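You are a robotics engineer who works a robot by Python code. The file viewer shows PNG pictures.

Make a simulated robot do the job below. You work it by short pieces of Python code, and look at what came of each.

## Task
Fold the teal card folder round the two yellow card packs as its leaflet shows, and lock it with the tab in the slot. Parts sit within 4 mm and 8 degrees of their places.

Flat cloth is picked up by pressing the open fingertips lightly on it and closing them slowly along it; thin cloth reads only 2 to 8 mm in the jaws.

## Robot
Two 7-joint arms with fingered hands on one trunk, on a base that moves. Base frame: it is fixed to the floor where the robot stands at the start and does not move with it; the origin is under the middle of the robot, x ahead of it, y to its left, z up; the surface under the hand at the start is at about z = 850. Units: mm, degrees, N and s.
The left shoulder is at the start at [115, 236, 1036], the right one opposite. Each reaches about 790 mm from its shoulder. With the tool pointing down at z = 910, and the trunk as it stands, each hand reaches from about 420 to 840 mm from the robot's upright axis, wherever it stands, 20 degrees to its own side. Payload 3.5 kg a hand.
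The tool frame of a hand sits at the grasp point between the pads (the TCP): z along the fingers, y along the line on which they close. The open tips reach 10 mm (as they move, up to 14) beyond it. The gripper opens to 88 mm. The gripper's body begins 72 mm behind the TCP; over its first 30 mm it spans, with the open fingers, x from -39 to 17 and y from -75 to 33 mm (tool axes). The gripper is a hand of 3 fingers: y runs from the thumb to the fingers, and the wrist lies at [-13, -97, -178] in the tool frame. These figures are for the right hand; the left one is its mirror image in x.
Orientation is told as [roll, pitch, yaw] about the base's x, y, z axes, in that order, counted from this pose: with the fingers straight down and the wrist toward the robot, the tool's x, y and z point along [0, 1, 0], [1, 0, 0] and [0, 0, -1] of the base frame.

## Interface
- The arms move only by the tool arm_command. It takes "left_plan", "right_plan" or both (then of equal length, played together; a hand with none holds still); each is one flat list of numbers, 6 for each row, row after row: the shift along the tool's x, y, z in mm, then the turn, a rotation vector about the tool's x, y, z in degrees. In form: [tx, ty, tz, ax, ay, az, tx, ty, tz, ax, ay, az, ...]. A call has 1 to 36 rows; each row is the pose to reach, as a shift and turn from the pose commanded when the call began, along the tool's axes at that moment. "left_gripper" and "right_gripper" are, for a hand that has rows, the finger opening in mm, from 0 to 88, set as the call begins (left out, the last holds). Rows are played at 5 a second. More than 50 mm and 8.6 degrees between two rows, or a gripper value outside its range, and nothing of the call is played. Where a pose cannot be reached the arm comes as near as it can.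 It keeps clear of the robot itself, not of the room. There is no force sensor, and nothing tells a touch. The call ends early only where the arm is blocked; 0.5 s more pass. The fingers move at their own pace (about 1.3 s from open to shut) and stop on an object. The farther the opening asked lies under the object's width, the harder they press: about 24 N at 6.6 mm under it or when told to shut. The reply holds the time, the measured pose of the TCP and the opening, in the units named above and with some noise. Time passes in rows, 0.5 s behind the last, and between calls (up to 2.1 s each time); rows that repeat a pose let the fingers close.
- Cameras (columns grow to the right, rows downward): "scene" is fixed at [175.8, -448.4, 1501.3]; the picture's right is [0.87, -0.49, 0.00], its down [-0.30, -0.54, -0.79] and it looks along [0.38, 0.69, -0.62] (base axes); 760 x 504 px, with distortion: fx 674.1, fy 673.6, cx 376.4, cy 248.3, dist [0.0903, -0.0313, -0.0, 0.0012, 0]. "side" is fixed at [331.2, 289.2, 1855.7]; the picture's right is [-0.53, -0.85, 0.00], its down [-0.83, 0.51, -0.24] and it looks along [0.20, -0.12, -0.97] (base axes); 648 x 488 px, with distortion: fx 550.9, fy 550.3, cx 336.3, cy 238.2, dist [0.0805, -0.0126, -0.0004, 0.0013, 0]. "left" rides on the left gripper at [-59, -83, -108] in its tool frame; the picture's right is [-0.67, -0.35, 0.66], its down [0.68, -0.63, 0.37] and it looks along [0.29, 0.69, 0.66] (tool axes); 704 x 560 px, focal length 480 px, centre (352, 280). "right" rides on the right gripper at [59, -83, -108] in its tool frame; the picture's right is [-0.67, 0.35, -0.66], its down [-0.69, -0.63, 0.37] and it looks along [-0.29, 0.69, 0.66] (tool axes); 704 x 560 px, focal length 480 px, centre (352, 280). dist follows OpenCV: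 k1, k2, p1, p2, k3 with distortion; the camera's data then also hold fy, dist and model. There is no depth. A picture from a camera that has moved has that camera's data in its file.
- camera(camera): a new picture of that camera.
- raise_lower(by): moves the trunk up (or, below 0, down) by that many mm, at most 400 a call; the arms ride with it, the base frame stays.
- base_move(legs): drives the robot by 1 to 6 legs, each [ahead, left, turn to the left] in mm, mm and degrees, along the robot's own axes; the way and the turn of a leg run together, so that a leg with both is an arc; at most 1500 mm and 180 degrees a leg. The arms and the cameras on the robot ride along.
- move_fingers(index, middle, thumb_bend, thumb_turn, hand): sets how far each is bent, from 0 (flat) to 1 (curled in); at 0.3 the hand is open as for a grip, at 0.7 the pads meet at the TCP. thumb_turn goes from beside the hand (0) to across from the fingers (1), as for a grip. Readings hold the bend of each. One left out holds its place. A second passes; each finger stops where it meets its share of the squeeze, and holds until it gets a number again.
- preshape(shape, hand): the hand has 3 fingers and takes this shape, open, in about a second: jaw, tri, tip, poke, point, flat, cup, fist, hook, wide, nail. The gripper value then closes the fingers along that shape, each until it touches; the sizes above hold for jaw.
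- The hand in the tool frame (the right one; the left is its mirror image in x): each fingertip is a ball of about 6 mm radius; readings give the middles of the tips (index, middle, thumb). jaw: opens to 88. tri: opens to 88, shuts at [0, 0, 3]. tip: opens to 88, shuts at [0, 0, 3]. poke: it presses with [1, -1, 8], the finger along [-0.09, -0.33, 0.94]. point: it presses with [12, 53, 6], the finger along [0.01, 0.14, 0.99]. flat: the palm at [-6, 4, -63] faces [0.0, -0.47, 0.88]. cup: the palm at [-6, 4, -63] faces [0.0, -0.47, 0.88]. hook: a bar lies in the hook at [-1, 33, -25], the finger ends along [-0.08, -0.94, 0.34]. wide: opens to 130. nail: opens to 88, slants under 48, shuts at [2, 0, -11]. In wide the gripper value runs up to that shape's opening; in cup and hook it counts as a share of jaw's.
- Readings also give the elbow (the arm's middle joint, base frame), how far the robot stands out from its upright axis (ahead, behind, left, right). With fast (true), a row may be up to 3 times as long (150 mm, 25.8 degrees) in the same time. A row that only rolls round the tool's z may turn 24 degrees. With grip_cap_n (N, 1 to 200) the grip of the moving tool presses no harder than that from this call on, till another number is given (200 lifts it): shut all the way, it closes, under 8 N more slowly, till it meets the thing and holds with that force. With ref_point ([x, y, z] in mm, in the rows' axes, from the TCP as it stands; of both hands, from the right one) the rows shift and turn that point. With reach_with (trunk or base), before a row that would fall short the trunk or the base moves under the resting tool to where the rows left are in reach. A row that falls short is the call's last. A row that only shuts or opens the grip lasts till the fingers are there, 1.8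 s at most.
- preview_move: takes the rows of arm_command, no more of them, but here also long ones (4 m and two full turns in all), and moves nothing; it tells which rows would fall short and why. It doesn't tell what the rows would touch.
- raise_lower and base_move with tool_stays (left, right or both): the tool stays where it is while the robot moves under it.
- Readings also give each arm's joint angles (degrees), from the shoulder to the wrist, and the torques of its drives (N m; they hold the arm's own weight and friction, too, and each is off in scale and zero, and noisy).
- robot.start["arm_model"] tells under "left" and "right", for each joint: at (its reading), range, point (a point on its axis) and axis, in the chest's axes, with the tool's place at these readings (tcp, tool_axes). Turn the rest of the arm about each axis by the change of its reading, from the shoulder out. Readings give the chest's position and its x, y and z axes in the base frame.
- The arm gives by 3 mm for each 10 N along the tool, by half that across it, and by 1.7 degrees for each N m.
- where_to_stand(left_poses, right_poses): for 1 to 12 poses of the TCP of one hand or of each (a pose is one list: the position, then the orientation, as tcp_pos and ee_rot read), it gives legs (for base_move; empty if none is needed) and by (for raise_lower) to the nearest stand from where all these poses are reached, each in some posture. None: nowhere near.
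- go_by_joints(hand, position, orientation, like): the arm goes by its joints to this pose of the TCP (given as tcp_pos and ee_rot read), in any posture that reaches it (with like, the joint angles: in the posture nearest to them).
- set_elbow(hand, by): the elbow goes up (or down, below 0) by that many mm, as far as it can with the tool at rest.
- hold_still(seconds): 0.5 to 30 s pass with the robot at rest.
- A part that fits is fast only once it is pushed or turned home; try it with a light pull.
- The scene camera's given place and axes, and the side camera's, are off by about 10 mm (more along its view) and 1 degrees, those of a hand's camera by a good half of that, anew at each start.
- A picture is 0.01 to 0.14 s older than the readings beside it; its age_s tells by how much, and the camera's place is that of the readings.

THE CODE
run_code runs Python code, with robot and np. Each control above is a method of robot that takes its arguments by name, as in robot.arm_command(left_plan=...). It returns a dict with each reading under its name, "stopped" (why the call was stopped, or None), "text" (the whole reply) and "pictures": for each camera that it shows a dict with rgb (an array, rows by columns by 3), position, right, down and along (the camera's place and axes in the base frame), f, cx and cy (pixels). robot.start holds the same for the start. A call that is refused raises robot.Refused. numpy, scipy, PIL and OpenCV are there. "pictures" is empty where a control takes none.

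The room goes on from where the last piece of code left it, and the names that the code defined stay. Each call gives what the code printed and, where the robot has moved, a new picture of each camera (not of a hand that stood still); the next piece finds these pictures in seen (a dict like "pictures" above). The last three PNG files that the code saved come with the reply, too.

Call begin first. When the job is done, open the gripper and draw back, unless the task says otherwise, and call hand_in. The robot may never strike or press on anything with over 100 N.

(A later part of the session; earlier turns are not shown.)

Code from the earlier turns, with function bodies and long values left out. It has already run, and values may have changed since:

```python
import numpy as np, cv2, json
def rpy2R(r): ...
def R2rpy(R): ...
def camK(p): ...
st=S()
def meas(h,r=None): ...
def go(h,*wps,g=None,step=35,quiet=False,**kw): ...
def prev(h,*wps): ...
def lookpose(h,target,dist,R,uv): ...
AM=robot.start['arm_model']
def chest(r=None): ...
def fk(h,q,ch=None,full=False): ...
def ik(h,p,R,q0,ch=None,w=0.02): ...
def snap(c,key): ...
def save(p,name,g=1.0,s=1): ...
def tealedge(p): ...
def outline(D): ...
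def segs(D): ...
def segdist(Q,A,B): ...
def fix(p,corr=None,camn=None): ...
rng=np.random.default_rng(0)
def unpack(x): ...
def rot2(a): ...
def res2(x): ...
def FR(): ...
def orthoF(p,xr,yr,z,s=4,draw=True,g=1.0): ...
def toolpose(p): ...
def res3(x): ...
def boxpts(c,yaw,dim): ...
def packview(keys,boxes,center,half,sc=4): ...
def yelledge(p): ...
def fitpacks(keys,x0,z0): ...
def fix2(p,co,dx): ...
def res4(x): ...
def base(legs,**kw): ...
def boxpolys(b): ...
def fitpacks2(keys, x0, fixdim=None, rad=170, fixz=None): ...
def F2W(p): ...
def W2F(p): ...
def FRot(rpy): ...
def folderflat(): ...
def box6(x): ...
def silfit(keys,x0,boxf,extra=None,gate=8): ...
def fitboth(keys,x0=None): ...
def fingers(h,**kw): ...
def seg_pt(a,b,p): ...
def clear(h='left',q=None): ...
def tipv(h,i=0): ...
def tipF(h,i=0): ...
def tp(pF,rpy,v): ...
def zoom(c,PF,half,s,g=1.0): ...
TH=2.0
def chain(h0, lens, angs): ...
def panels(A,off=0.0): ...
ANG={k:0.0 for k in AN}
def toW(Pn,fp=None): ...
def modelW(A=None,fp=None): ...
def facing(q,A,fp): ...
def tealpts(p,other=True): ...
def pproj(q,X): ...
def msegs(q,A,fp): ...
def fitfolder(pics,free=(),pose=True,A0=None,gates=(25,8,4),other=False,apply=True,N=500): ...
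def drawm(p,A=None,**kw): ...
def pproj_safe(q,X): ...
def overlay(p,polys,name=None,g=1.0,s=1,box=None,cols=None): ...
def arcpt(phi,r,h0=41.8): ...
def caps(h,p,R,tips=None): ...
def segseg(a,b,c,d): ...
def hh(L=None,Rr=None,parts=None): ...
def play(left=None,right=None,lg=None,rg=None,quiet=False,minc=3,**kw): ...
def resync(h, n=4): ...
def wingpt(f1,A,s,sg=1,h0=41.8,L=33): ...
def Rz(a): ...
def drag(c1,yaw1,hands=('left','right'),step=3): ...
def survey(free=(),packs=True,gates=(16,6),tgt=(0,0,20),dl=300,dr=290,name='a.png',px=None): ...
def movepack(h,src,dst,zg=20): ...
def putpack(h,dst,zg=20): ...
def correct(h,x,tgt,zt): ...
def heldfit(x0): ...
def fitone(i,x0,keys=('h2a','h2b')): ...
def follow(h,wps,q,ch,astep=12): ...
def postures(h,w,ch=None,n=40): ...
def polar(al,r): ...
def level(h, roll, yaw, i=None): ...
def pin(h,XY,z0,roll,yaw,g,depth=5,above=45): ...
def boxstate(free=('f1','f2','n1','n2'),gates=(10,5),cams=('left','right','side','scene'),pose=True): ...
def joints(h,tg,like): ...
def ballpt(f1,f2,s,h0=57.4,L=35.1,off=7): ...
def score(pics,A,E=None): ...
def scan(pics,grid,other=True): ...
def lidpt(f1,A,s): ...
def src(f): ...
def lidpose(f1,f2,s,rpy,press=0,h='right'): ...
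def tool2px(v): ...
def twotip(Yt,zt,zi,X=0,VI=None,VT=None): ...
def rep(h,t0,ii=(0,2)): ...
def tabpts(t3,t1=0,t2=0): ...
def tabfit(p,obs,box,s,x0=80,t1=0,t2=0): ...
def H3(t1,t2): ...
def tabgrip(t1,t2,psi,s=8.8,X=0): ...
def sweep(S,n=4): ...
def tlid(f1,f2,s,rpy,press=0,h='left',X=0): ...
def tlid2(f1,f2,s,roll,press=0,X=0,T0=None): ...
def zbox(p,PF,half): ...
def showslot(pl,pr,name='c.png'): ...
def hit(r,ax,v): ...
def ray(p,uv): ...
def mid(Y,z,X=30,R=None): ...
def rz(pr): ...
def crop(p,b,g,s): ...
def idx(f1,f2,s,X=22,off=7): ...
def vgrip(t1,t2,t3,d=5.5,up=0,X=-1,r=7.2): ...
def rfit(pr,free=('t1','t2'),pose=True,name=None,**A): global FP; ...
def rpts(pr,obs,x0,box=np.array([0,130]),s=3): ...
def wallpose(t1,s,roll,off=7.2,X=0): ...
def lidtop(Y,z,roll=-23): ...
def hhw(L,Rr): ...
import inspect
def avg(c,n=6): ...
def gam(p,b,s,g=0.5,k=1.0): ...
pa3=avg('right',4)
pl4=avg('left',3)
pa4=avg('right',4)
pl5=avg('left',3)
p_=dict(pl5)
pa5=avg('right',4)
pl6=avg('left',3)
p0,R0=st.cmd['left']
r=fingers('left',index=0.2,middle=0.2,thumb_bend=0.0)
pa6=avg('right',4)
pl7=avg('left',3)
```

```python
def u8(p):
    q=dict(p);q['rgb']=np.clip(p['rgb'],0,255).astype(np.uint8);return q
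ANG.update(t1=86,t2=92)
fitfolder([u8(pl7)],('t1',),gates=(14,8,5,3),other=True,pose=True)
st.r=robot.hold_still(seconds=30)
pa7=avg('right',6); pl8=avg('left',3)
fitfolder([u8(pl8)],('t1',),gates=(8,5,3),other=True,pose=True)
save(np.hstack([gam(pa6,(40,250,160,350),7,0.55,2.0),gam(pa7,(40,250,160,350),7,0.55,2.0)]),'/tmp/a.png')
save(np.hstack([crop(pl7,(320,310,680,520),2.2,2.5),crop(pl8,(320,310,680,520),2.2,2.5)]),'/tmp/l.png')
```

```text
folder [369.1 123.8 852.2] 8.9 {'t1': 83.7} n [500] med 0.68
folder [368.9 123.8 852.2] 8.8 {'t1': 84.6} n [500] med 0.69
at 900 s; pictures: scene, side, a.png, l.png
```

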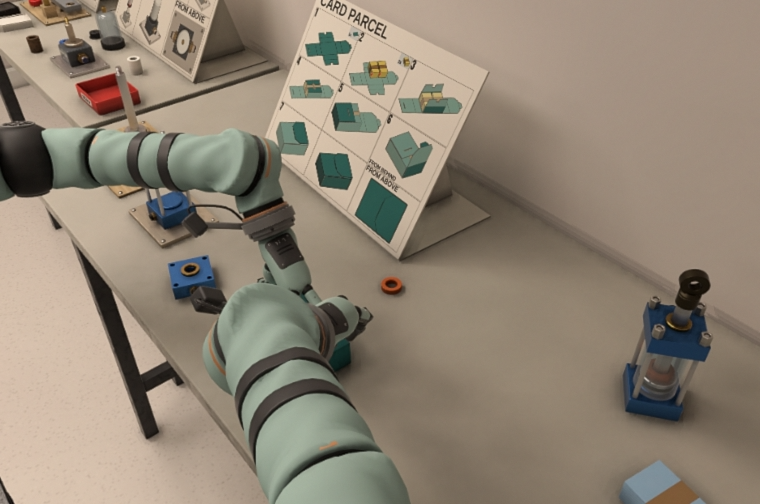

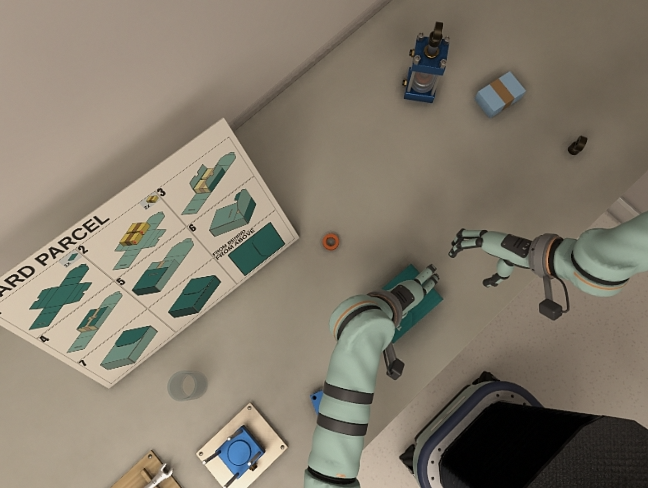

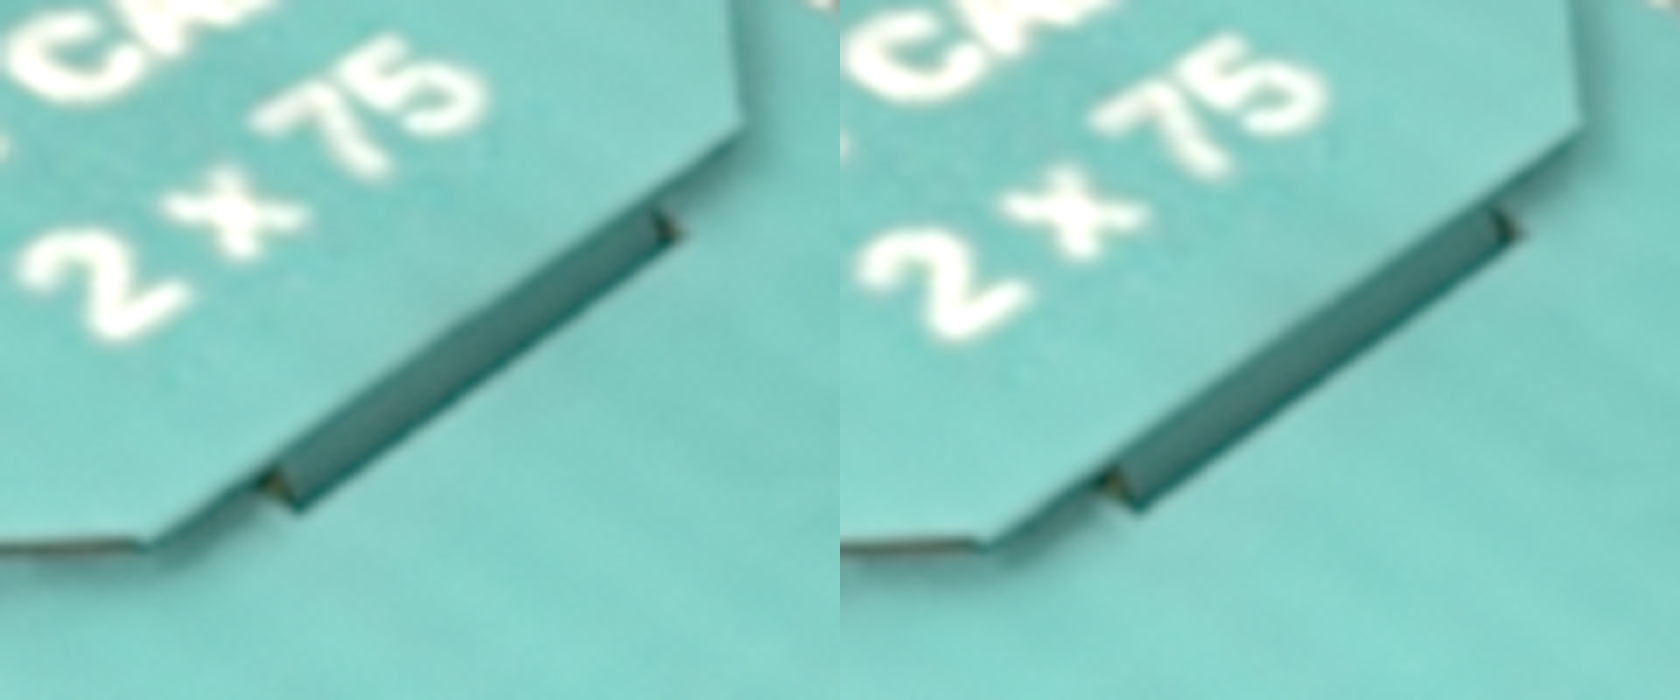

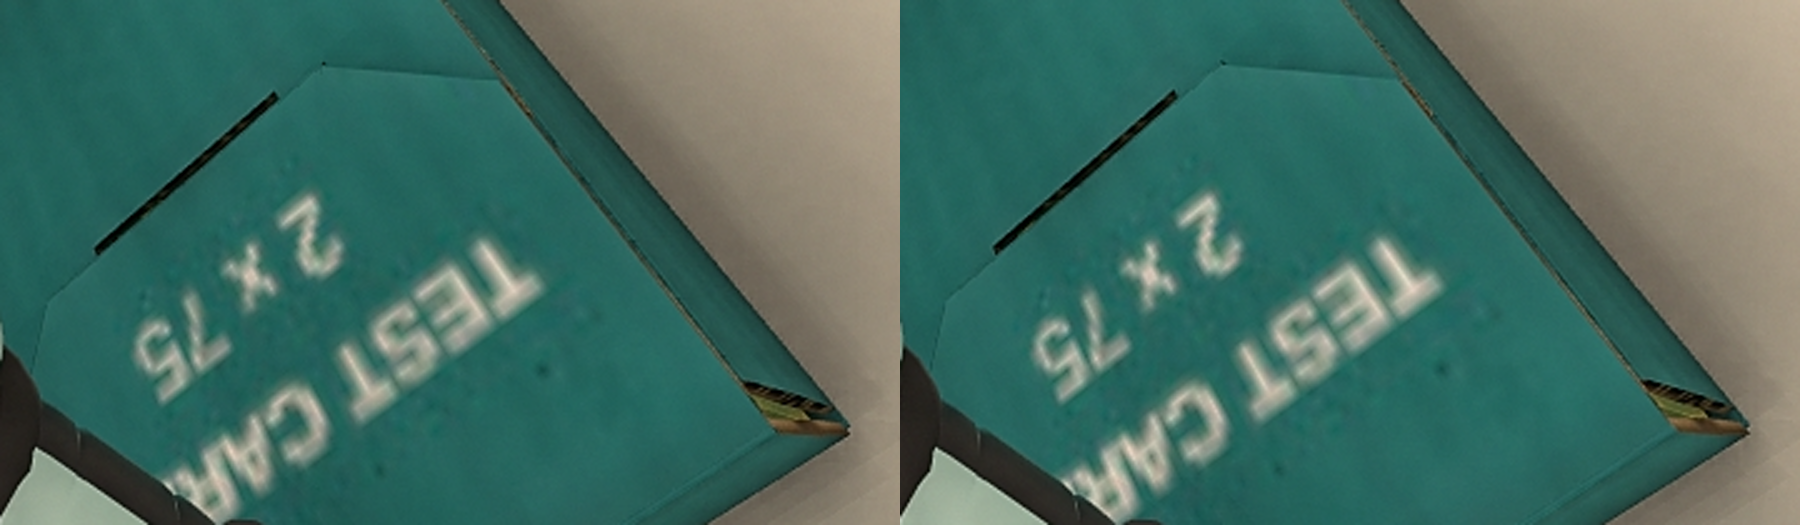

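```python
q=fix(pa7)
def proj(q,PF):
    d=F2W(PF)-q['position'];z=d@q['along'];return np.array([q['cx']+q['f']*(d@q['right'])/z,q['cy']+q['f']*(d@q['down'])/z])
for X in(-16,16):
  for th in (55,65,75,85,95):
    a=np.radians(th);P0=np.array([X,3,38.5]);P1=P0+5*np.array([0,-np.cos(a),-np.sin(a)])
    d=(proj(q,P1)-proj(q,P0))*7;print(X,th,d.round(1),round(np.degrees(np.arctan2(d[0],d[1])),1))
```

```text
-16 55 [35.7 62.6] 29.7
-16 65 [26.  60.4] 23.3
-16 75 [15.6 56.3] 15.5
-16 85 [ 4.7 50.6] 5.3
-16 95 [-6.3 43.4] -8.2
16 55 [28.2 59. ] 25.6
16 65 [19.1 57.3] 18.4
16 75 [ 9.4 54. ] 9.9
16 85 [-0.6 49. ] -0.7
16 95 [-10.5  42.5] -13.9
at 900 s; pictures: none, as the robot has not moved
```

```python
ch=chest()
qR=np.array(st.r['right_joint angles']);qL=np.array(st.r['left_joint angles'])
wR=[(F2W([-20,-170,150]),FRot([15,-5,20])),(F2W([0,-170,150]),FRot([0,0,90])),(F2W([0,-100,60]),FRot([0,0,90])),(F2W([0,-80,40]),FRot([0,0,90]))]
print(follow('right',wR,qR,ch))
wL=[(F2W([0,20,120]),FRot([0,0,-90])),(F2W([0,40,130]),FRot([0,0,0])),(F2W([0,35,40]),FRot([0,0,0])),(F2W([0,42,46]),FRot([-14,0,0]))]
fl=follow('left',wL,qL,ch);print(fl,[clear('left',q) for q,_ in fl])
print(FRot([-14,0,0]).T@FR()@np.array([0,1,0]), FR().T@FRot([-14,0,0]))
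```

```text
[([114, 62, -95, 109, -126, 103, -80], np.float64(0.0)), ([111, 72, -96, 115, -128, 67, -129], np.float64(0.0)), ([103, 55, -98, 111, -144, 68, -113], np.float64(0.0)), ([101, 51, -98, 109, -147, 69, -110], np.float64(0.0))]
[([105, 1, -51, 2, 164, -164, -69], np.float64(15.7)), ([103, 9, -53, 2, 148, -122, -27], np.float64(79.1)), ([94, 7, -55, 2, 142, -109, -39], np.float64(75.1)), ([90, 11, -44, 2, 149, -113, -47], np.float64(76.9))] [229, 185, 146, 106]
[ 0.2 -1.  -0.2] [[ 1.   0.2  0. ]
 [ 0.2 -1.  -0.2]
 [-0.   0.2 -1. ]]
at 900 s; pictures: none, as the robot has not moved
```

```python
prev('left',*wL);prev('right',*wR)
rg=np.array(AM['left']['range']);sols=[]
for k in range(40):
    q,e=ik('left',*wL[2],rng.uniform(rg[:,0],rg[:,1]),ch,w=0.002)
    if e<0.5: sols.append((q.round().astype(int).tolist(),clear('left',q)))
for s in sorted(sols): print(s)
print(fk('left',qL,ch)[0],meas('left')[0])
```

```text
left hand would fall short: row 1, 2 (row 1: joint 5, 6 at its end (1 is at the shoulder); short by 11.0 mm and 12.0 degrees; another posture of the arm reaches the last pose; with reach_with the robot looks for a place from which the rows are in reach)
left fingertips at the last pose, as now bent (base frame): [[379.0, 102.0, 927.0], [394.0, 106.0, 926.0], [340.0, 234.0, 895.0]]
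every row is in reach
right fingertips at the last pose, as now bent (base frame): [[413.0, 61.0, 887.0], [417.0, 47.0, 888.0], [347.0, 33.0, 889.0]]
([55, -5, 8, 83, 85, -140, -1], 145)
([55, 7, -7, 83, 92, -125, -1], 122)
([56, 13, -13, 83, -164, 117, 100], 109)
([56, 16, -17, 83, 96, -113, -2], 101)
([58, 20, -22, 84, -150, 108, 109], 90)
([60, 25, -28, 84, 101, -101, -3], 78)
([61, 27, -32, 84, -137, 97, 117], 73)
([61, 27, -31, 84, -138, 98, 116], 74)
([61, 27, -31, 84, -137, 98, 117], 73)
([63, -23, 35, 84, 118, 153, 40], 159)
([63, 30, -36, 84, -132, 93, 120], 67)
([72, 40, -54, 84, 111, -75, -10], 61)
([72, 40, -54, 84, 111, -75, -10], 61)
([74, 41, -58, 84, -108, 72, 129], 63)
([74, 41, -58, 84, 112, -72, -11], 63)
([80, 44, -67, 85, -98, 65, 131], 72)
([82, 45, -71, 85, -94, 61, 131], 77)
([84, 45, -74, 85, -91, 59, 131], 82)
([88, 46, -80, 85, -86, 55, 131], 89)
([96, 47, -92, 85, 133, -46, -27], 109)
([97, 47, -93, 85, 134, -45, -28], 110)
([112, 42, -118, 85, 164, -33, -53], 140)
([122, 34, -137, 84, -155, -32, -83], 157)
([122, 35, -135, 84, 5, 31, 84], 156)
([124, 32, -140, 84, 15, 33, 75], 158)
([126, -23, 145, 84, -36, -101, -90], 159)
([126, -23, 145, 84, 82, 101, 27], 159)
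([127, -22, 147, 84, -38, -99, -92], 159)
([127, -22, 147, 84, 81, 99, 28], 159)
([127, 28, -147, 84, -133, -36, -96], 159)
([127, 28, -147, 84, 28, 36, 65], 159)
[365.6 128.6 905.5] [368.6 128.8 903. ]
at 900 s; pictures: scene, side
```

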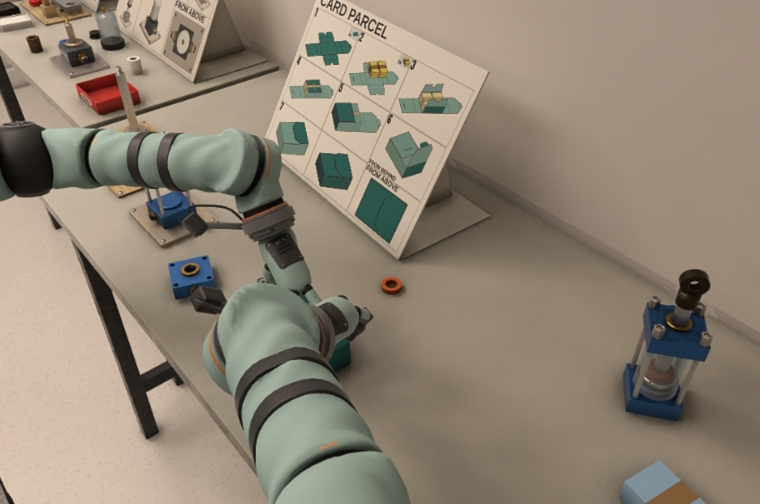

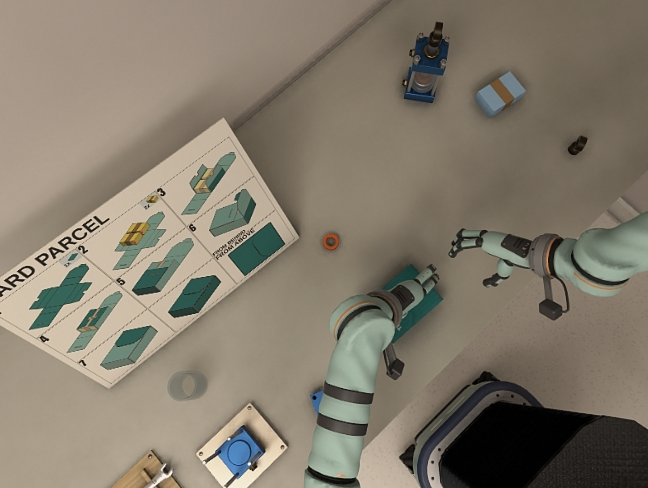

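```python
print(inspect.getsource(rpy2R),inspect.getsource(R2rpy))
R0=np.array([[0,1,0],[1,0,0],[0,0,-1.]])
import types,dis
used={}
def names(co):
    s={i.argval for i in dis.get_instructions(co) if i.opname=='LOAD_GLOBAL'}
    for c in co.co_consts:
        if isinstance(c,types.CodeType): s|=names(c)
    return s
for k,v in list(globals().items()):
    if isinstance(v,types.FunctionType) and v.__globals__ is globals():
        for n in names(v.__code__):
            if n in globals() and not isinstance(globals()[n],(types.FunctionType,types.ModuleType,type)): used.setdefault(n,[]).append(k)
print({k:v[:4] for k,v in used.items()})
print(R2rpy(st.cmd['left'][1]),st.r['left_ee_rot'],meas('left'))
```

```text
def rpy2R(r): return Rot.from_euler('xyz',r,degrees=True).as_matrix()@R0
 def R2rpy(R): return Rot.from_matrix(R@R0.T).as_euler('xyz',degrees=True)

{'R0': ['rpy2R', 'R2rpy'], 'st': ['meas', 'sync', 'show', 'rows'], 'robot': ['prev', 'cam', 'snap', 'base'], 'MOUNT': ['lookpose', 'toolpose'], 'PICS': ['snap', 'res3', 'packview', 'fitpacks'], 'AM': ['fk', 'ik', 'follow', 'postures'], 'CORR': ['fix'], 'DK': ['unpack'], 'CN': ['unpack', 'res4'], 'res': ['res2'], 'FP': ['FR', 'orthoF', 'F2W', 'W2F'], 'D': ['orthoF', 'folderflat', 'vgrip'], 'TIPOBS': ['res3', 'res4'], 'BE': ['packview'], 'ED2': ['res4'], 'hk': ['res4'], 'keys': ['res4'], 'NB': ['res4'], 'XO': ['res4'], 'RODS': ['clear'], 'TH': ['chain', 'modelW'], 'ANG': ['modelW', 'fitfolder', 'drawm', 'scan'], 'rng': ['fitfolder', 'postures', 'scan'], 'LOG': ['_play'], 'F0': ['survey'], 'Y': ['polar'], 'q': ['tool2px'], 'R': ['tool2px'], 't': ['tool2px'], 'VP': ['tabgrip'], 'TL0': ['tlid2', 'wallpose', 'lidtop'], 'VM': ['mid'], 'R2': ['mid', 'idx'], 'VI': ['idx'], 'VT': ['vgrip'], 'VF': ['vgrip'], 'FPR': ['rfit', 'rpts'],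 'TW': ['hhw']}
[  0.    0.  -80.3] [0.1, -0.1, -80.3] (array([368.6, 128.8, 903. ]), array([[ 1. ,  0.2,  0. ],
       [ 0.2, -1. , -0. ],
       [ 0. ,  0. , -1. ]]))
at 900 s; pictures: none, as the robot has not moved
```

```python
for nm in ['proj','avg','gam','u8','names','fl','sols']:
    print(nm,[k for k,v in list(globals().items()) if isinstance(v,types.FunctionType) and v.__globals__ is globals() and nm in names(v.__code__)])
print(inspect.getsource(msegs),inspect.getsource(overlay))
wR=[(F2W([-20,-170,150]),FRot([15,-5,20])),(F2W([0,-170,150]),FRot([0,0,90])),(F2W([0,-100,60]),FRot([0,0,90])),(F2W([0,-80,40]),FRot([0,0,90]))]
print(follow('right',wR,qR,ch))
wL=[(F2W([0,20,120]),FRot([0,0,-90])),(F2W([0,40,130]),FRot([0,0,0])),(F2W([0,35,40]),FRot([0,0,0])),(F2W([0,42,46]),FRot([-14,0,0]))]
fl_=follow('left',wL,qL,ch);print(fl_,[clear('left',q_) for q_,_ in fl_])
prev('left',*wL);prev('right',*wR);
```

```text
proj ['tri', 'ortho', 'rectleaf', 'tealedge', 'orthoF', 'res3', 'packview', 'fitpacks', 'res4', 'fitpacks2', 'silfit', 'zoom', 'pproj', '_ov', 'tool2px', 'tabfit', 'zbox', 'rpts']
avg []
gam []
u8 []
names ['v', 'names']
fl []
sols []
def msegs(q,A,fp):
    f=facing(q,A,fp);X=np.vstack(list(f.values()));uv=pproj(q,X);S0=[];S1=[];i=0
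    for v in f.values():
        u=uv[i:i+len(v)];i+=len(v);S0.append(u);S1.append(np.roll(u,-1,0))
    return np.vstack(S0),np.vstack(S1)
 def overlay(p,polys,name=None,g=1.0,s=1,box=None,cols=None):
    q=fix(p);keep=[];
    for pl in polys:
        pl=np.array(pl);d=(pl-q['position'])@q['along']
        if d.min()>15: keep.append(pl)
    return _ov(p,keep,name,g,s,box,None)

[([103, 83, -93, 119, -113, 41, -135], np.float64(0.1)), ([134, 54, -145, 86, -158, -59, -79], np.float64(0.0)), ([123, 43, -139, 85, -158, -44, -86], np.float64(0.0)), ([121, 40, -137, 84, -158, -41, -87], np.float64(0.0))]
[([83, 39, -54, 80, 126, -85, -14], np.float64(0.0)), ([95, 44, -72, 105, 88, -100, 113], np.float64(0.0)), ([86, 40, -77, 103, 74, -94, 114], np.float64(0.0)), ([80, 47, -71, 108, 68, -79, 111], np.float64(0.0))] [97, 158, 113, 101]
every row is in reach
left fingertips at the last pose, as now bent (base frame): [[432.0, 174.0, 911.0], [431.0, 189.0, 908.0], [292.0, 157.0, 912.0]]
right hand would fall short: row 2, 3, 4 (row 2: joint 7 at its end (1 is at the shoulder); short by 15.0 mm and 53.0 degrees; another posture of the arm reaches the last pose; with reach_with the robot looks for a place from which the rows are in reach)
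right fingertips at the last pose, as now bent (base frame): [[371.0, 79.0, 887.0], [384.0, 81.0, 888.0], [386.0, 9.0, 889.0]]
at 900 s; pictures: scene, side
```

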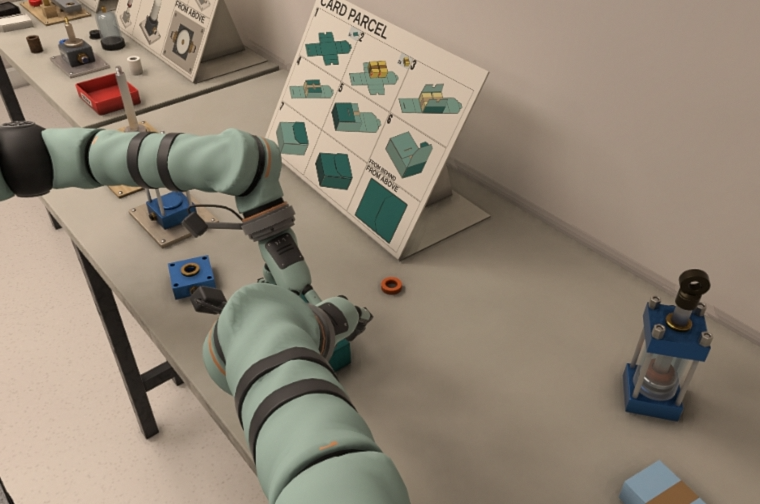

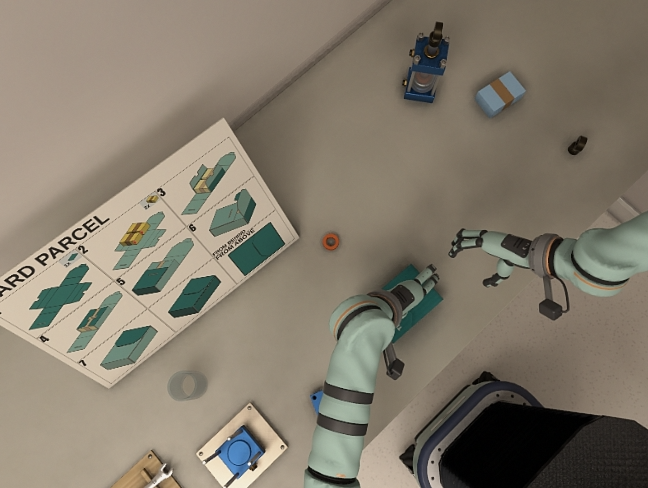

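```python
def proj(p,X):
    K,d,Rc,c=camK(p);X=np.array(X,float);Yc=(X.reshape(-1,3)-c)@Rc.T
    uv=cv2.projectPoints(Yc.reshape(-1,1,3),np.zeros(3),np.zeros(3),K,d)[0].reshape(-1,2)
    return uv[0] if X.ndim==1 else uv
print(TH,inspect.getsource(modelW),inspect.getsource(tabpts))
ps=[snap(c_,'z'+c_) for c_ in ('left','right','side','scene')]
ANG.update(t1=85,t2=96,t3=62,s1=90.5,s2=89)
fitfolder(ps,('t1','s1'),gates=(8,5,3),other=True)
drawm(ps[0],name='/tmp/l.png',s=3,g=2.0,box=(250,170,704,560));drawm(ps[1],name='/tmp/a.png',s=4,g=1.4,box=(0,160,320,500));
```

```text
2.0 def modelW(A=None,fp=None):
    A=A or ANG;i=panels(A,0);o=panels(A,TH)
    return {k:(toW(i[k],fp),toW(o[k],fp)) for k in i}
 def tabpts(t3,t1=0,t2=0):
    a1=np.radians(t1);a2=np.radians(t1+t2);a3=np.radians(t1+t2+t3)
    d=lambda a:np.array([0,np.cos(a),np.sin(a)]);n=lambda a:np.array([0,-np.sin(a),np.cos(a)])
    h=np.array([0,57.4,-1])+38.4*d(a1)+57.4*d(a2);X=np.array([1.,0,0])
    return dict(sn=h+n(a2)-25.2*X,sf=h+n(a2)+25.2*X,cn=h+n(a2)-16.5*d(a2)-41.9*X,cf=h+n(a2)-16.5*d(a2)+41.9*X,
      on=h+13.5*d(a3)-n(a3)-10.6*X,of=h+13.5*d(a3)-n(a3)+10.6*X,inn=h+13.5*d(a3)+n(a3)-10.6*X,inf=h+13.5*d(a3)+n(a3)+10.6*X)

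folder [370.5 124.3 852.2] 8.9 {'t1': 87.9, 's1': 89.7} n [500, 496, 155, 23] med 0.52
at 900 s; pictures: l.png, a.png
```

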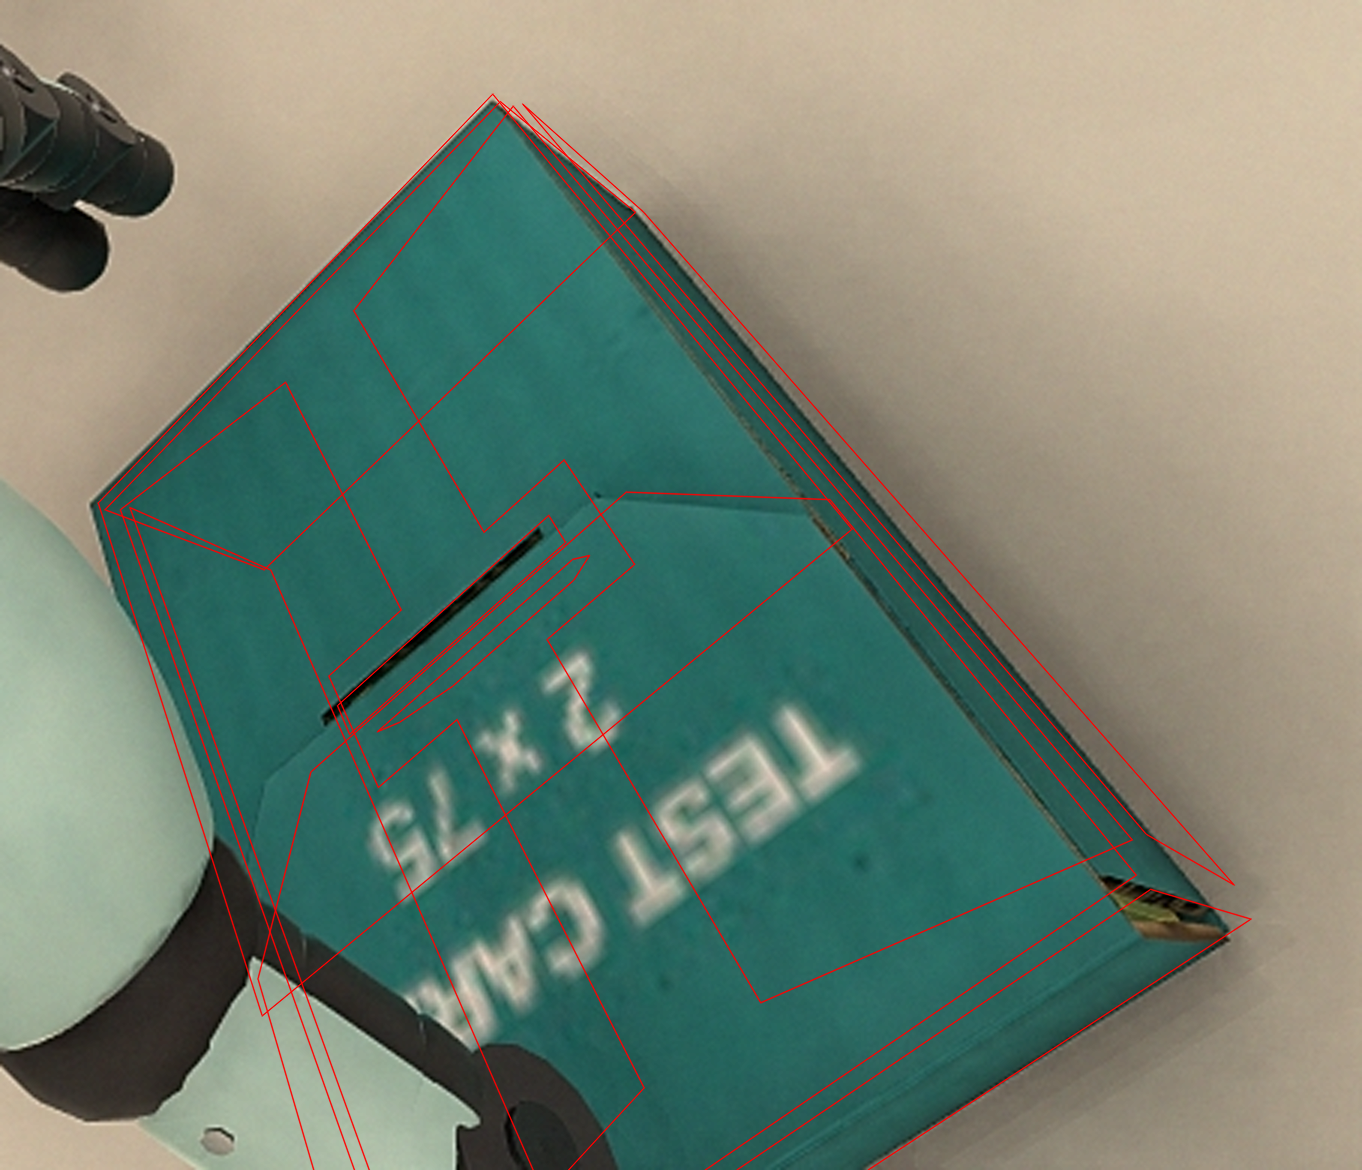

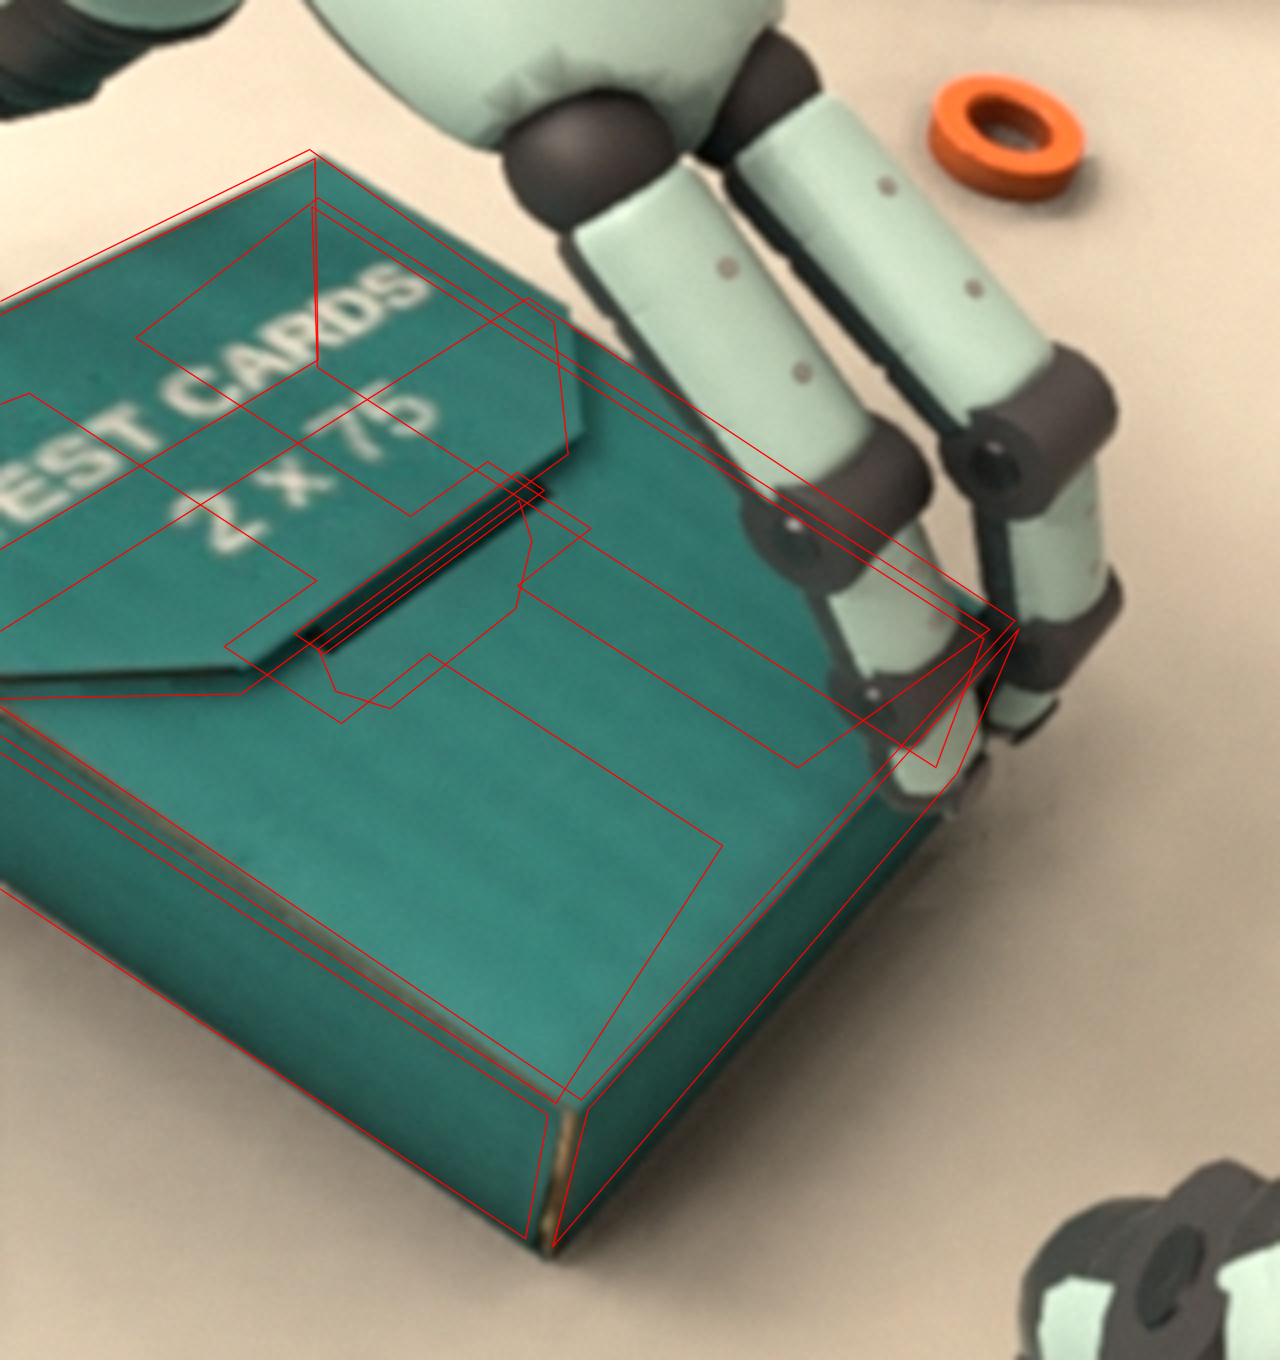

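```python
go('left',(F2W([0,25,110]),FRot([0,0,-90])),quiet=True)
go('right',(F2W([-10,-175,150]),FRot([15,-5,20])),quiet=True)
go('left',(F2W([0,45,125]),FRot([0,0,0])),quiet=True)
print(st.r['left_joint angles'],st.r['right_joint angles'],hh())
st.r=robot.preshape(shape='flat',hand='right');print(st.r['right_fingertips'],st.r['right_bend'])
for s_ in postures('right',(F2W([0,-90,35]),FRot([0,0,90])),n=30): print(s_)
```

```text
[95.8, 45.6, -74.0, 106.2, 87.4, -98.5, 113.3] [105.7, 82.2, -96.5, 117.2, -109.5, 38.6, -137.4] (125, 'cam', 'cam')
[[9.8, 80.9, -19.2], [-9.0, 86.7, -13.6], [39.4, 44.2, -38.5]] [0.01, 0.02, 0.72, 0.23]
(60, [87, 52, -82, 84, -76, 60, 111], [-186.0, -385.0, 275.0])
(60, [83, 52, -75, 84, -82, 64, 112], [-188.0, -387.0, 259.0])
(60, [72, 47, -57, 83, -100, 77, 112], [-196.0, -384.0, 209.0])
(60, [72, 47, -57, 83, -100, 76, 112], [-196.0, -384.0, 211.0])
(59, [77, 50, -66, 84, -91, 70, 113], [-192.0, -387.0, 234.0])
(58, [92, 53, -89, 84, -68, 55, 109], [-184.0, -380.0, 295.0])
(57, [92, 53, -90, 84, -67, 55, 109], [-183.0, -379.0, 297.0])
(53, [58, 31, -26, 83, 111, -106, -13], [-214.0, -339.0, 123.0])
(52, [59, 34, -30, 83, 112, -102, -15], [-212.0, -348.0, 133.0])
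(49, [56, 26, -20, 83, 109, -113, -11], [-218.0, -322.0, 108.0])
(47, [99, 52, -100, 84, -55, 49, 105], [-181.0, -369.0, 322.0])
(47, [65, 42, -44, 83, 117, -88, -20], [-203.0, -372.0, 171.0])
(45, [100, 52, -102, 84, -53, 48, 104], [-180.0, -367.0, 326.0])
(45, [67, 43, -47, 83, 119, -85, -21], [-201.0, -376.0, 182.0])
(40, [73, 48, -59, 84, 124, -75, -26], [-195.0, -385.0, 215.0])
(39, [74, 48, -61, 84, 125, -73, -27], [-194.0, -386.0, 221.0])
(33, [82, 51, -73, 84, 131, -65, -32], [-189.0, -387.0, 254.0])
(33, [81, 51, -73, 84, 131, -65, -32], [-189.0, -387.0, 252.0])
(28, [87, 52, -82, 84, 136, -60, -37], [-186.0, -385.0, 275.0])
(17, [96, 52, -96, 84, 147, -51, -46], [-182.0, -374.0, 311.0])
(17, [96, 52, -97, 84, 147, -51, -46], [-182.0, -374.0, 312.0])
(4, [104, 51, -109, 84, 160, -46, -57], [-179.0, -358.0, 342.0])
(0, [124, 36, -147, 83, 16, 44, 59], [-177.0, -270.0, 412.0])
(0, [124, 36, -147, 83, 16, 44, 59], [-177.0, -270.0, 412.0])
(0, [124, 36, -147, 83, -141, -44, -98], [-177.0, -270.0, 412.0])
(0, [124, 36, -147, 83, -141, -44, -98], [-177.0, -270.0, 412.0])
(0, [124, 36, -147, 83, -141, -44, -98], [-177.0, -270.0, 412.0])
(0, [118, 43, -134, 83, -164, -41, -84], [-176.0, -307.0, 393.0])
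(0, [54, 4, 7, 82, 164, 147, 60], [-235.0, -227.0, 73.0])
(0, [54, 4, 7, 82, 164, 147, 60], [-235.0, -227.0, 73.0])
at 906 s; pictures: scene, right, left, side
```

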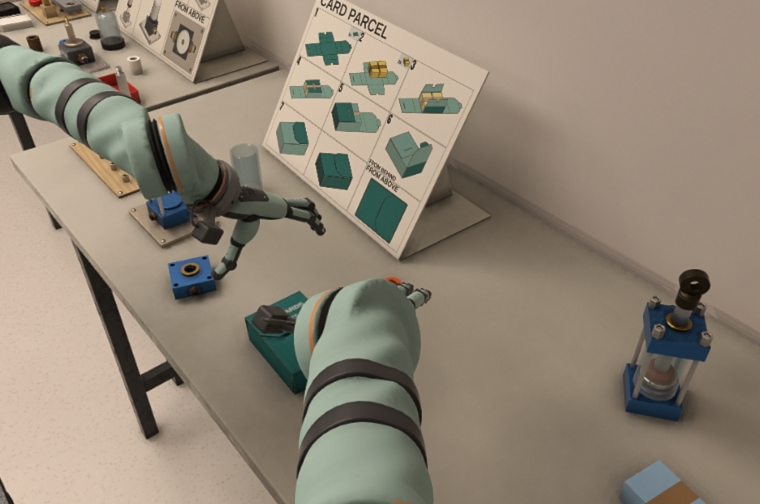

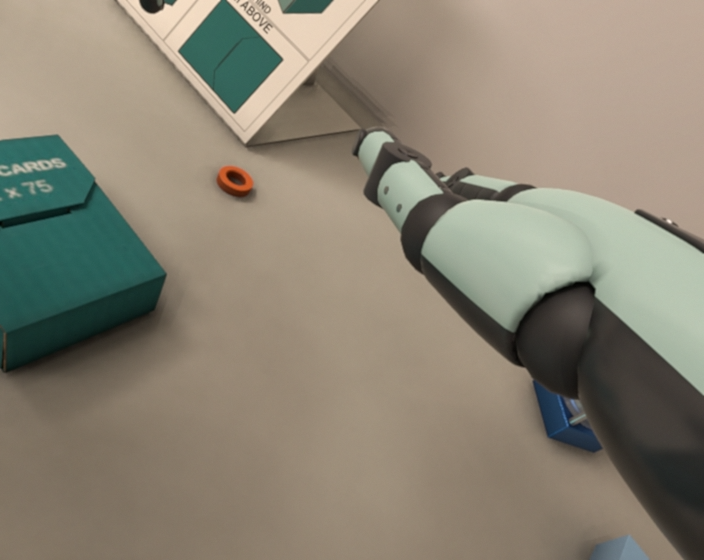

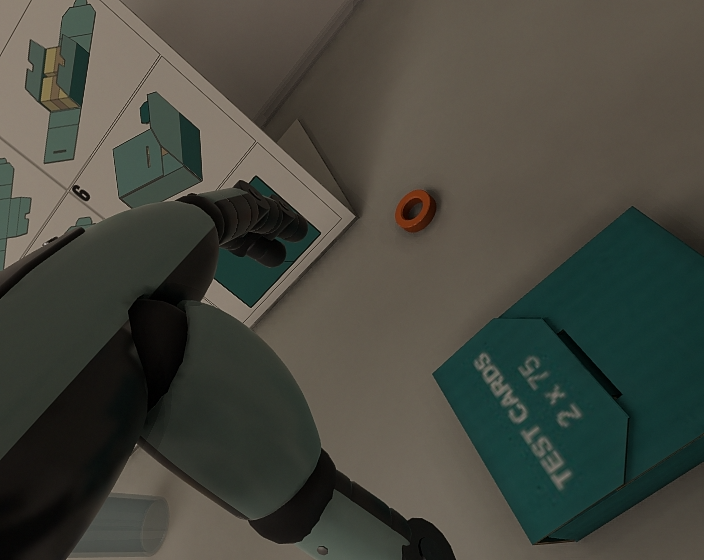

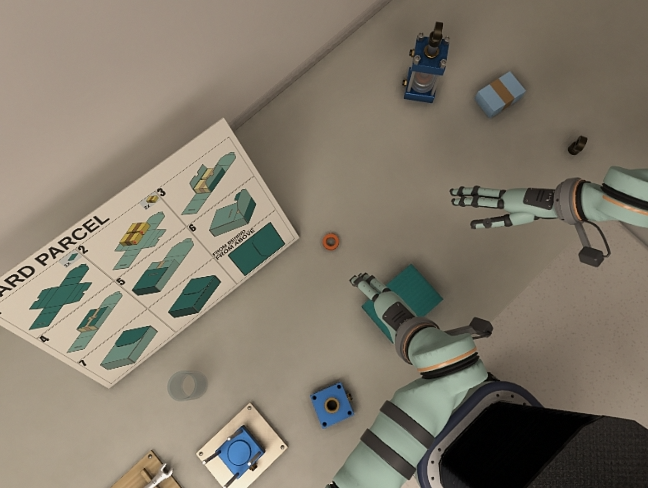

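```python
ch=chest()
ps_=snap('side','zs');qs_=fix(ps_)
def side_xy(u,z):
    d_=qs_['along']+qs_['right']*(u[0]-qs_['cx'])/qs_['f']+qs_['down']*(u[1]-qs_['cy'])/qs_['f'];return qs_['position']+d_*(z-qs_['position'][2])/d_[2]
print('cyl',W2F(side_xy((420,90),870)),W2F(side_xy((437,28),1020)),'pack',W2F(side_xy((500,92),880)),'blk',W2F(side_xy((577,145),860)))
wa=(F2W([-10,-240,200]),FRot([15,-5,20]));wb=(F2W([0,-240,190]),FRot([0,0,90]))
qa,_=ik('right',*wa,np.array(st.r['right_joint angles']),ch);qb,e_=ik('right',*wb,np.array([87,52,-82,84,-76,60,111.]),ch);print(qa.round(),qb.round(),e_)
for s_ in np.linspace(0,1,11):
    p_,R_=fk('right',qa+(qb-qa)*s_,ch);print(round(s_,1),W2F(p_).round(),W2F(p_+R_@[-9,87,-14]).round(),W2F(p_+R_@[59,-83,-108]).round(),hh(None,(p_,R_)))
```

```text
cyl [ 283.6 -316.4   17.8] [ 305.2 -346.4  167.8] pack [ 173.9 -426.2   27.8] blk [  -1.7 -469.8    7.8]
[ 107.   92.  -92.  112.  -90.   45. -164.] [ 97.  74. -78.  82. -71.  88.  90.] 0.00883402361811006
0.0 [ -10. -240.  200.] [  75. -222.  219.] [-107. -245.  312.] (181, 'cam', 'th')
0.1 [  -4. -230.  206.] [  83. -246.  202.] [ -70. -236.  339.] (201, 'cam', 'cam')
0.2 [   9. -223.  214.] [  79. -265.  181.] [ -26. -243.  357.] (223, 'cam', 'cam')
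0.3 [  24. -221.  219.] [  63. -275.  161.] [  15. -266.  361.] (240, 'cam', 'th')
0.4 [  39. -226.  220.] [  39. -274.  146.] [  44. -297.  350.] (247, 'cam', 'wrist')
0.5 [  51. -234.  216.] [  14. -260.  140.] [  55. -330.  329.] (242, 'cam', 'palm')
0.6 [  54. -243.  208.] [  -7. -238.  144.] [  46. -356.  304.] (224, 'cam', 'mid')
0.7 [  50. -251.  198.] [ -18. -212.  157.] [  22. -369.  283.] (193, 'cam', 'mid')
0.8 [  37. -253.  190.] [ -18. -186.  174.] [ -10. -366.  274.] (165, 'cam', 'mid')
0.9 [  19. -250.  186.] [  -8. -166.  192.] [ -40. -349.  279.] (147, 'cam', 'mid')
1.0 [  -0. -240.  190.] [   9. -153.  204.] [ -59. -323.  298.] (136, 'cam', 'idx')
at 906 s; pictures: none, as the robot has not moved
```

```python
go('right',wa,quiet=True)
joints('right',wb,qb)
go('right',(F2W([0,-190,120]),FRot([0,0,90])),quiet=True)
fingers('right',thumb_turn=1.0,thumb_bend=0.35)
st.r=robot.preshape(shape='wide',hand='left')
go('left',(F2W([0,36,72]),FRot([0,0,0])),g=100,quiet=True,grip_cap_n=8);play(left=[st.cmd['left']]*4,quiet=True)
print(st.r['left_fingertips'],st.r['left_joint angles'],st.r['right_joint angles'],hh())
ps=[snap(c_,'z'+c_) for c_ in ('left','right')]
ANG.update(t1=85,t2=94,t3=62,s1=90.5,s2=89)
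fitfolder(ps[:1],('t1','t2'),gates=(8,5,3),other=True)
drawm(ps[0],name='/tmp/l.png',s=3,g=2.0,box=(250,100,704,560));drawm(ps[1],name='/tmp/a.png',s=2,g=1.4);
```

```text
None [98.7, 75.2, -80.1, 83.2, -68.9, 87.0, 90.3] [-0.7 -0.9  0.1]
right {'thumb_turn': 1.0, 'thumb_bend': 0.35} [[8.7, 78.5, -17.6], [-8.5, 88.9, -17.0], [59.5, 27.2, -35.0]] [0.01, 0.0, 0.34, 0.16] None
[[-5.0, 54.9, -0.7], [9.1, 55.8, 0.1], [0.1, -56.1, -2.2]] [92.0, 42.3, -77.4, 105.3, 79.9, -95.5, 115.2] [92.6, 69.2, -80.4, 87.8, -69.8, 73.4, 98.8] (96, 'cam', 'idx')
folder [370.1 125.3 852.2] 7.8 {'t1': 86.0, 't2': 93.8} n [500] med 0.14
at 916 s; pictures: scene, right, left, side, l.png, a.png
```

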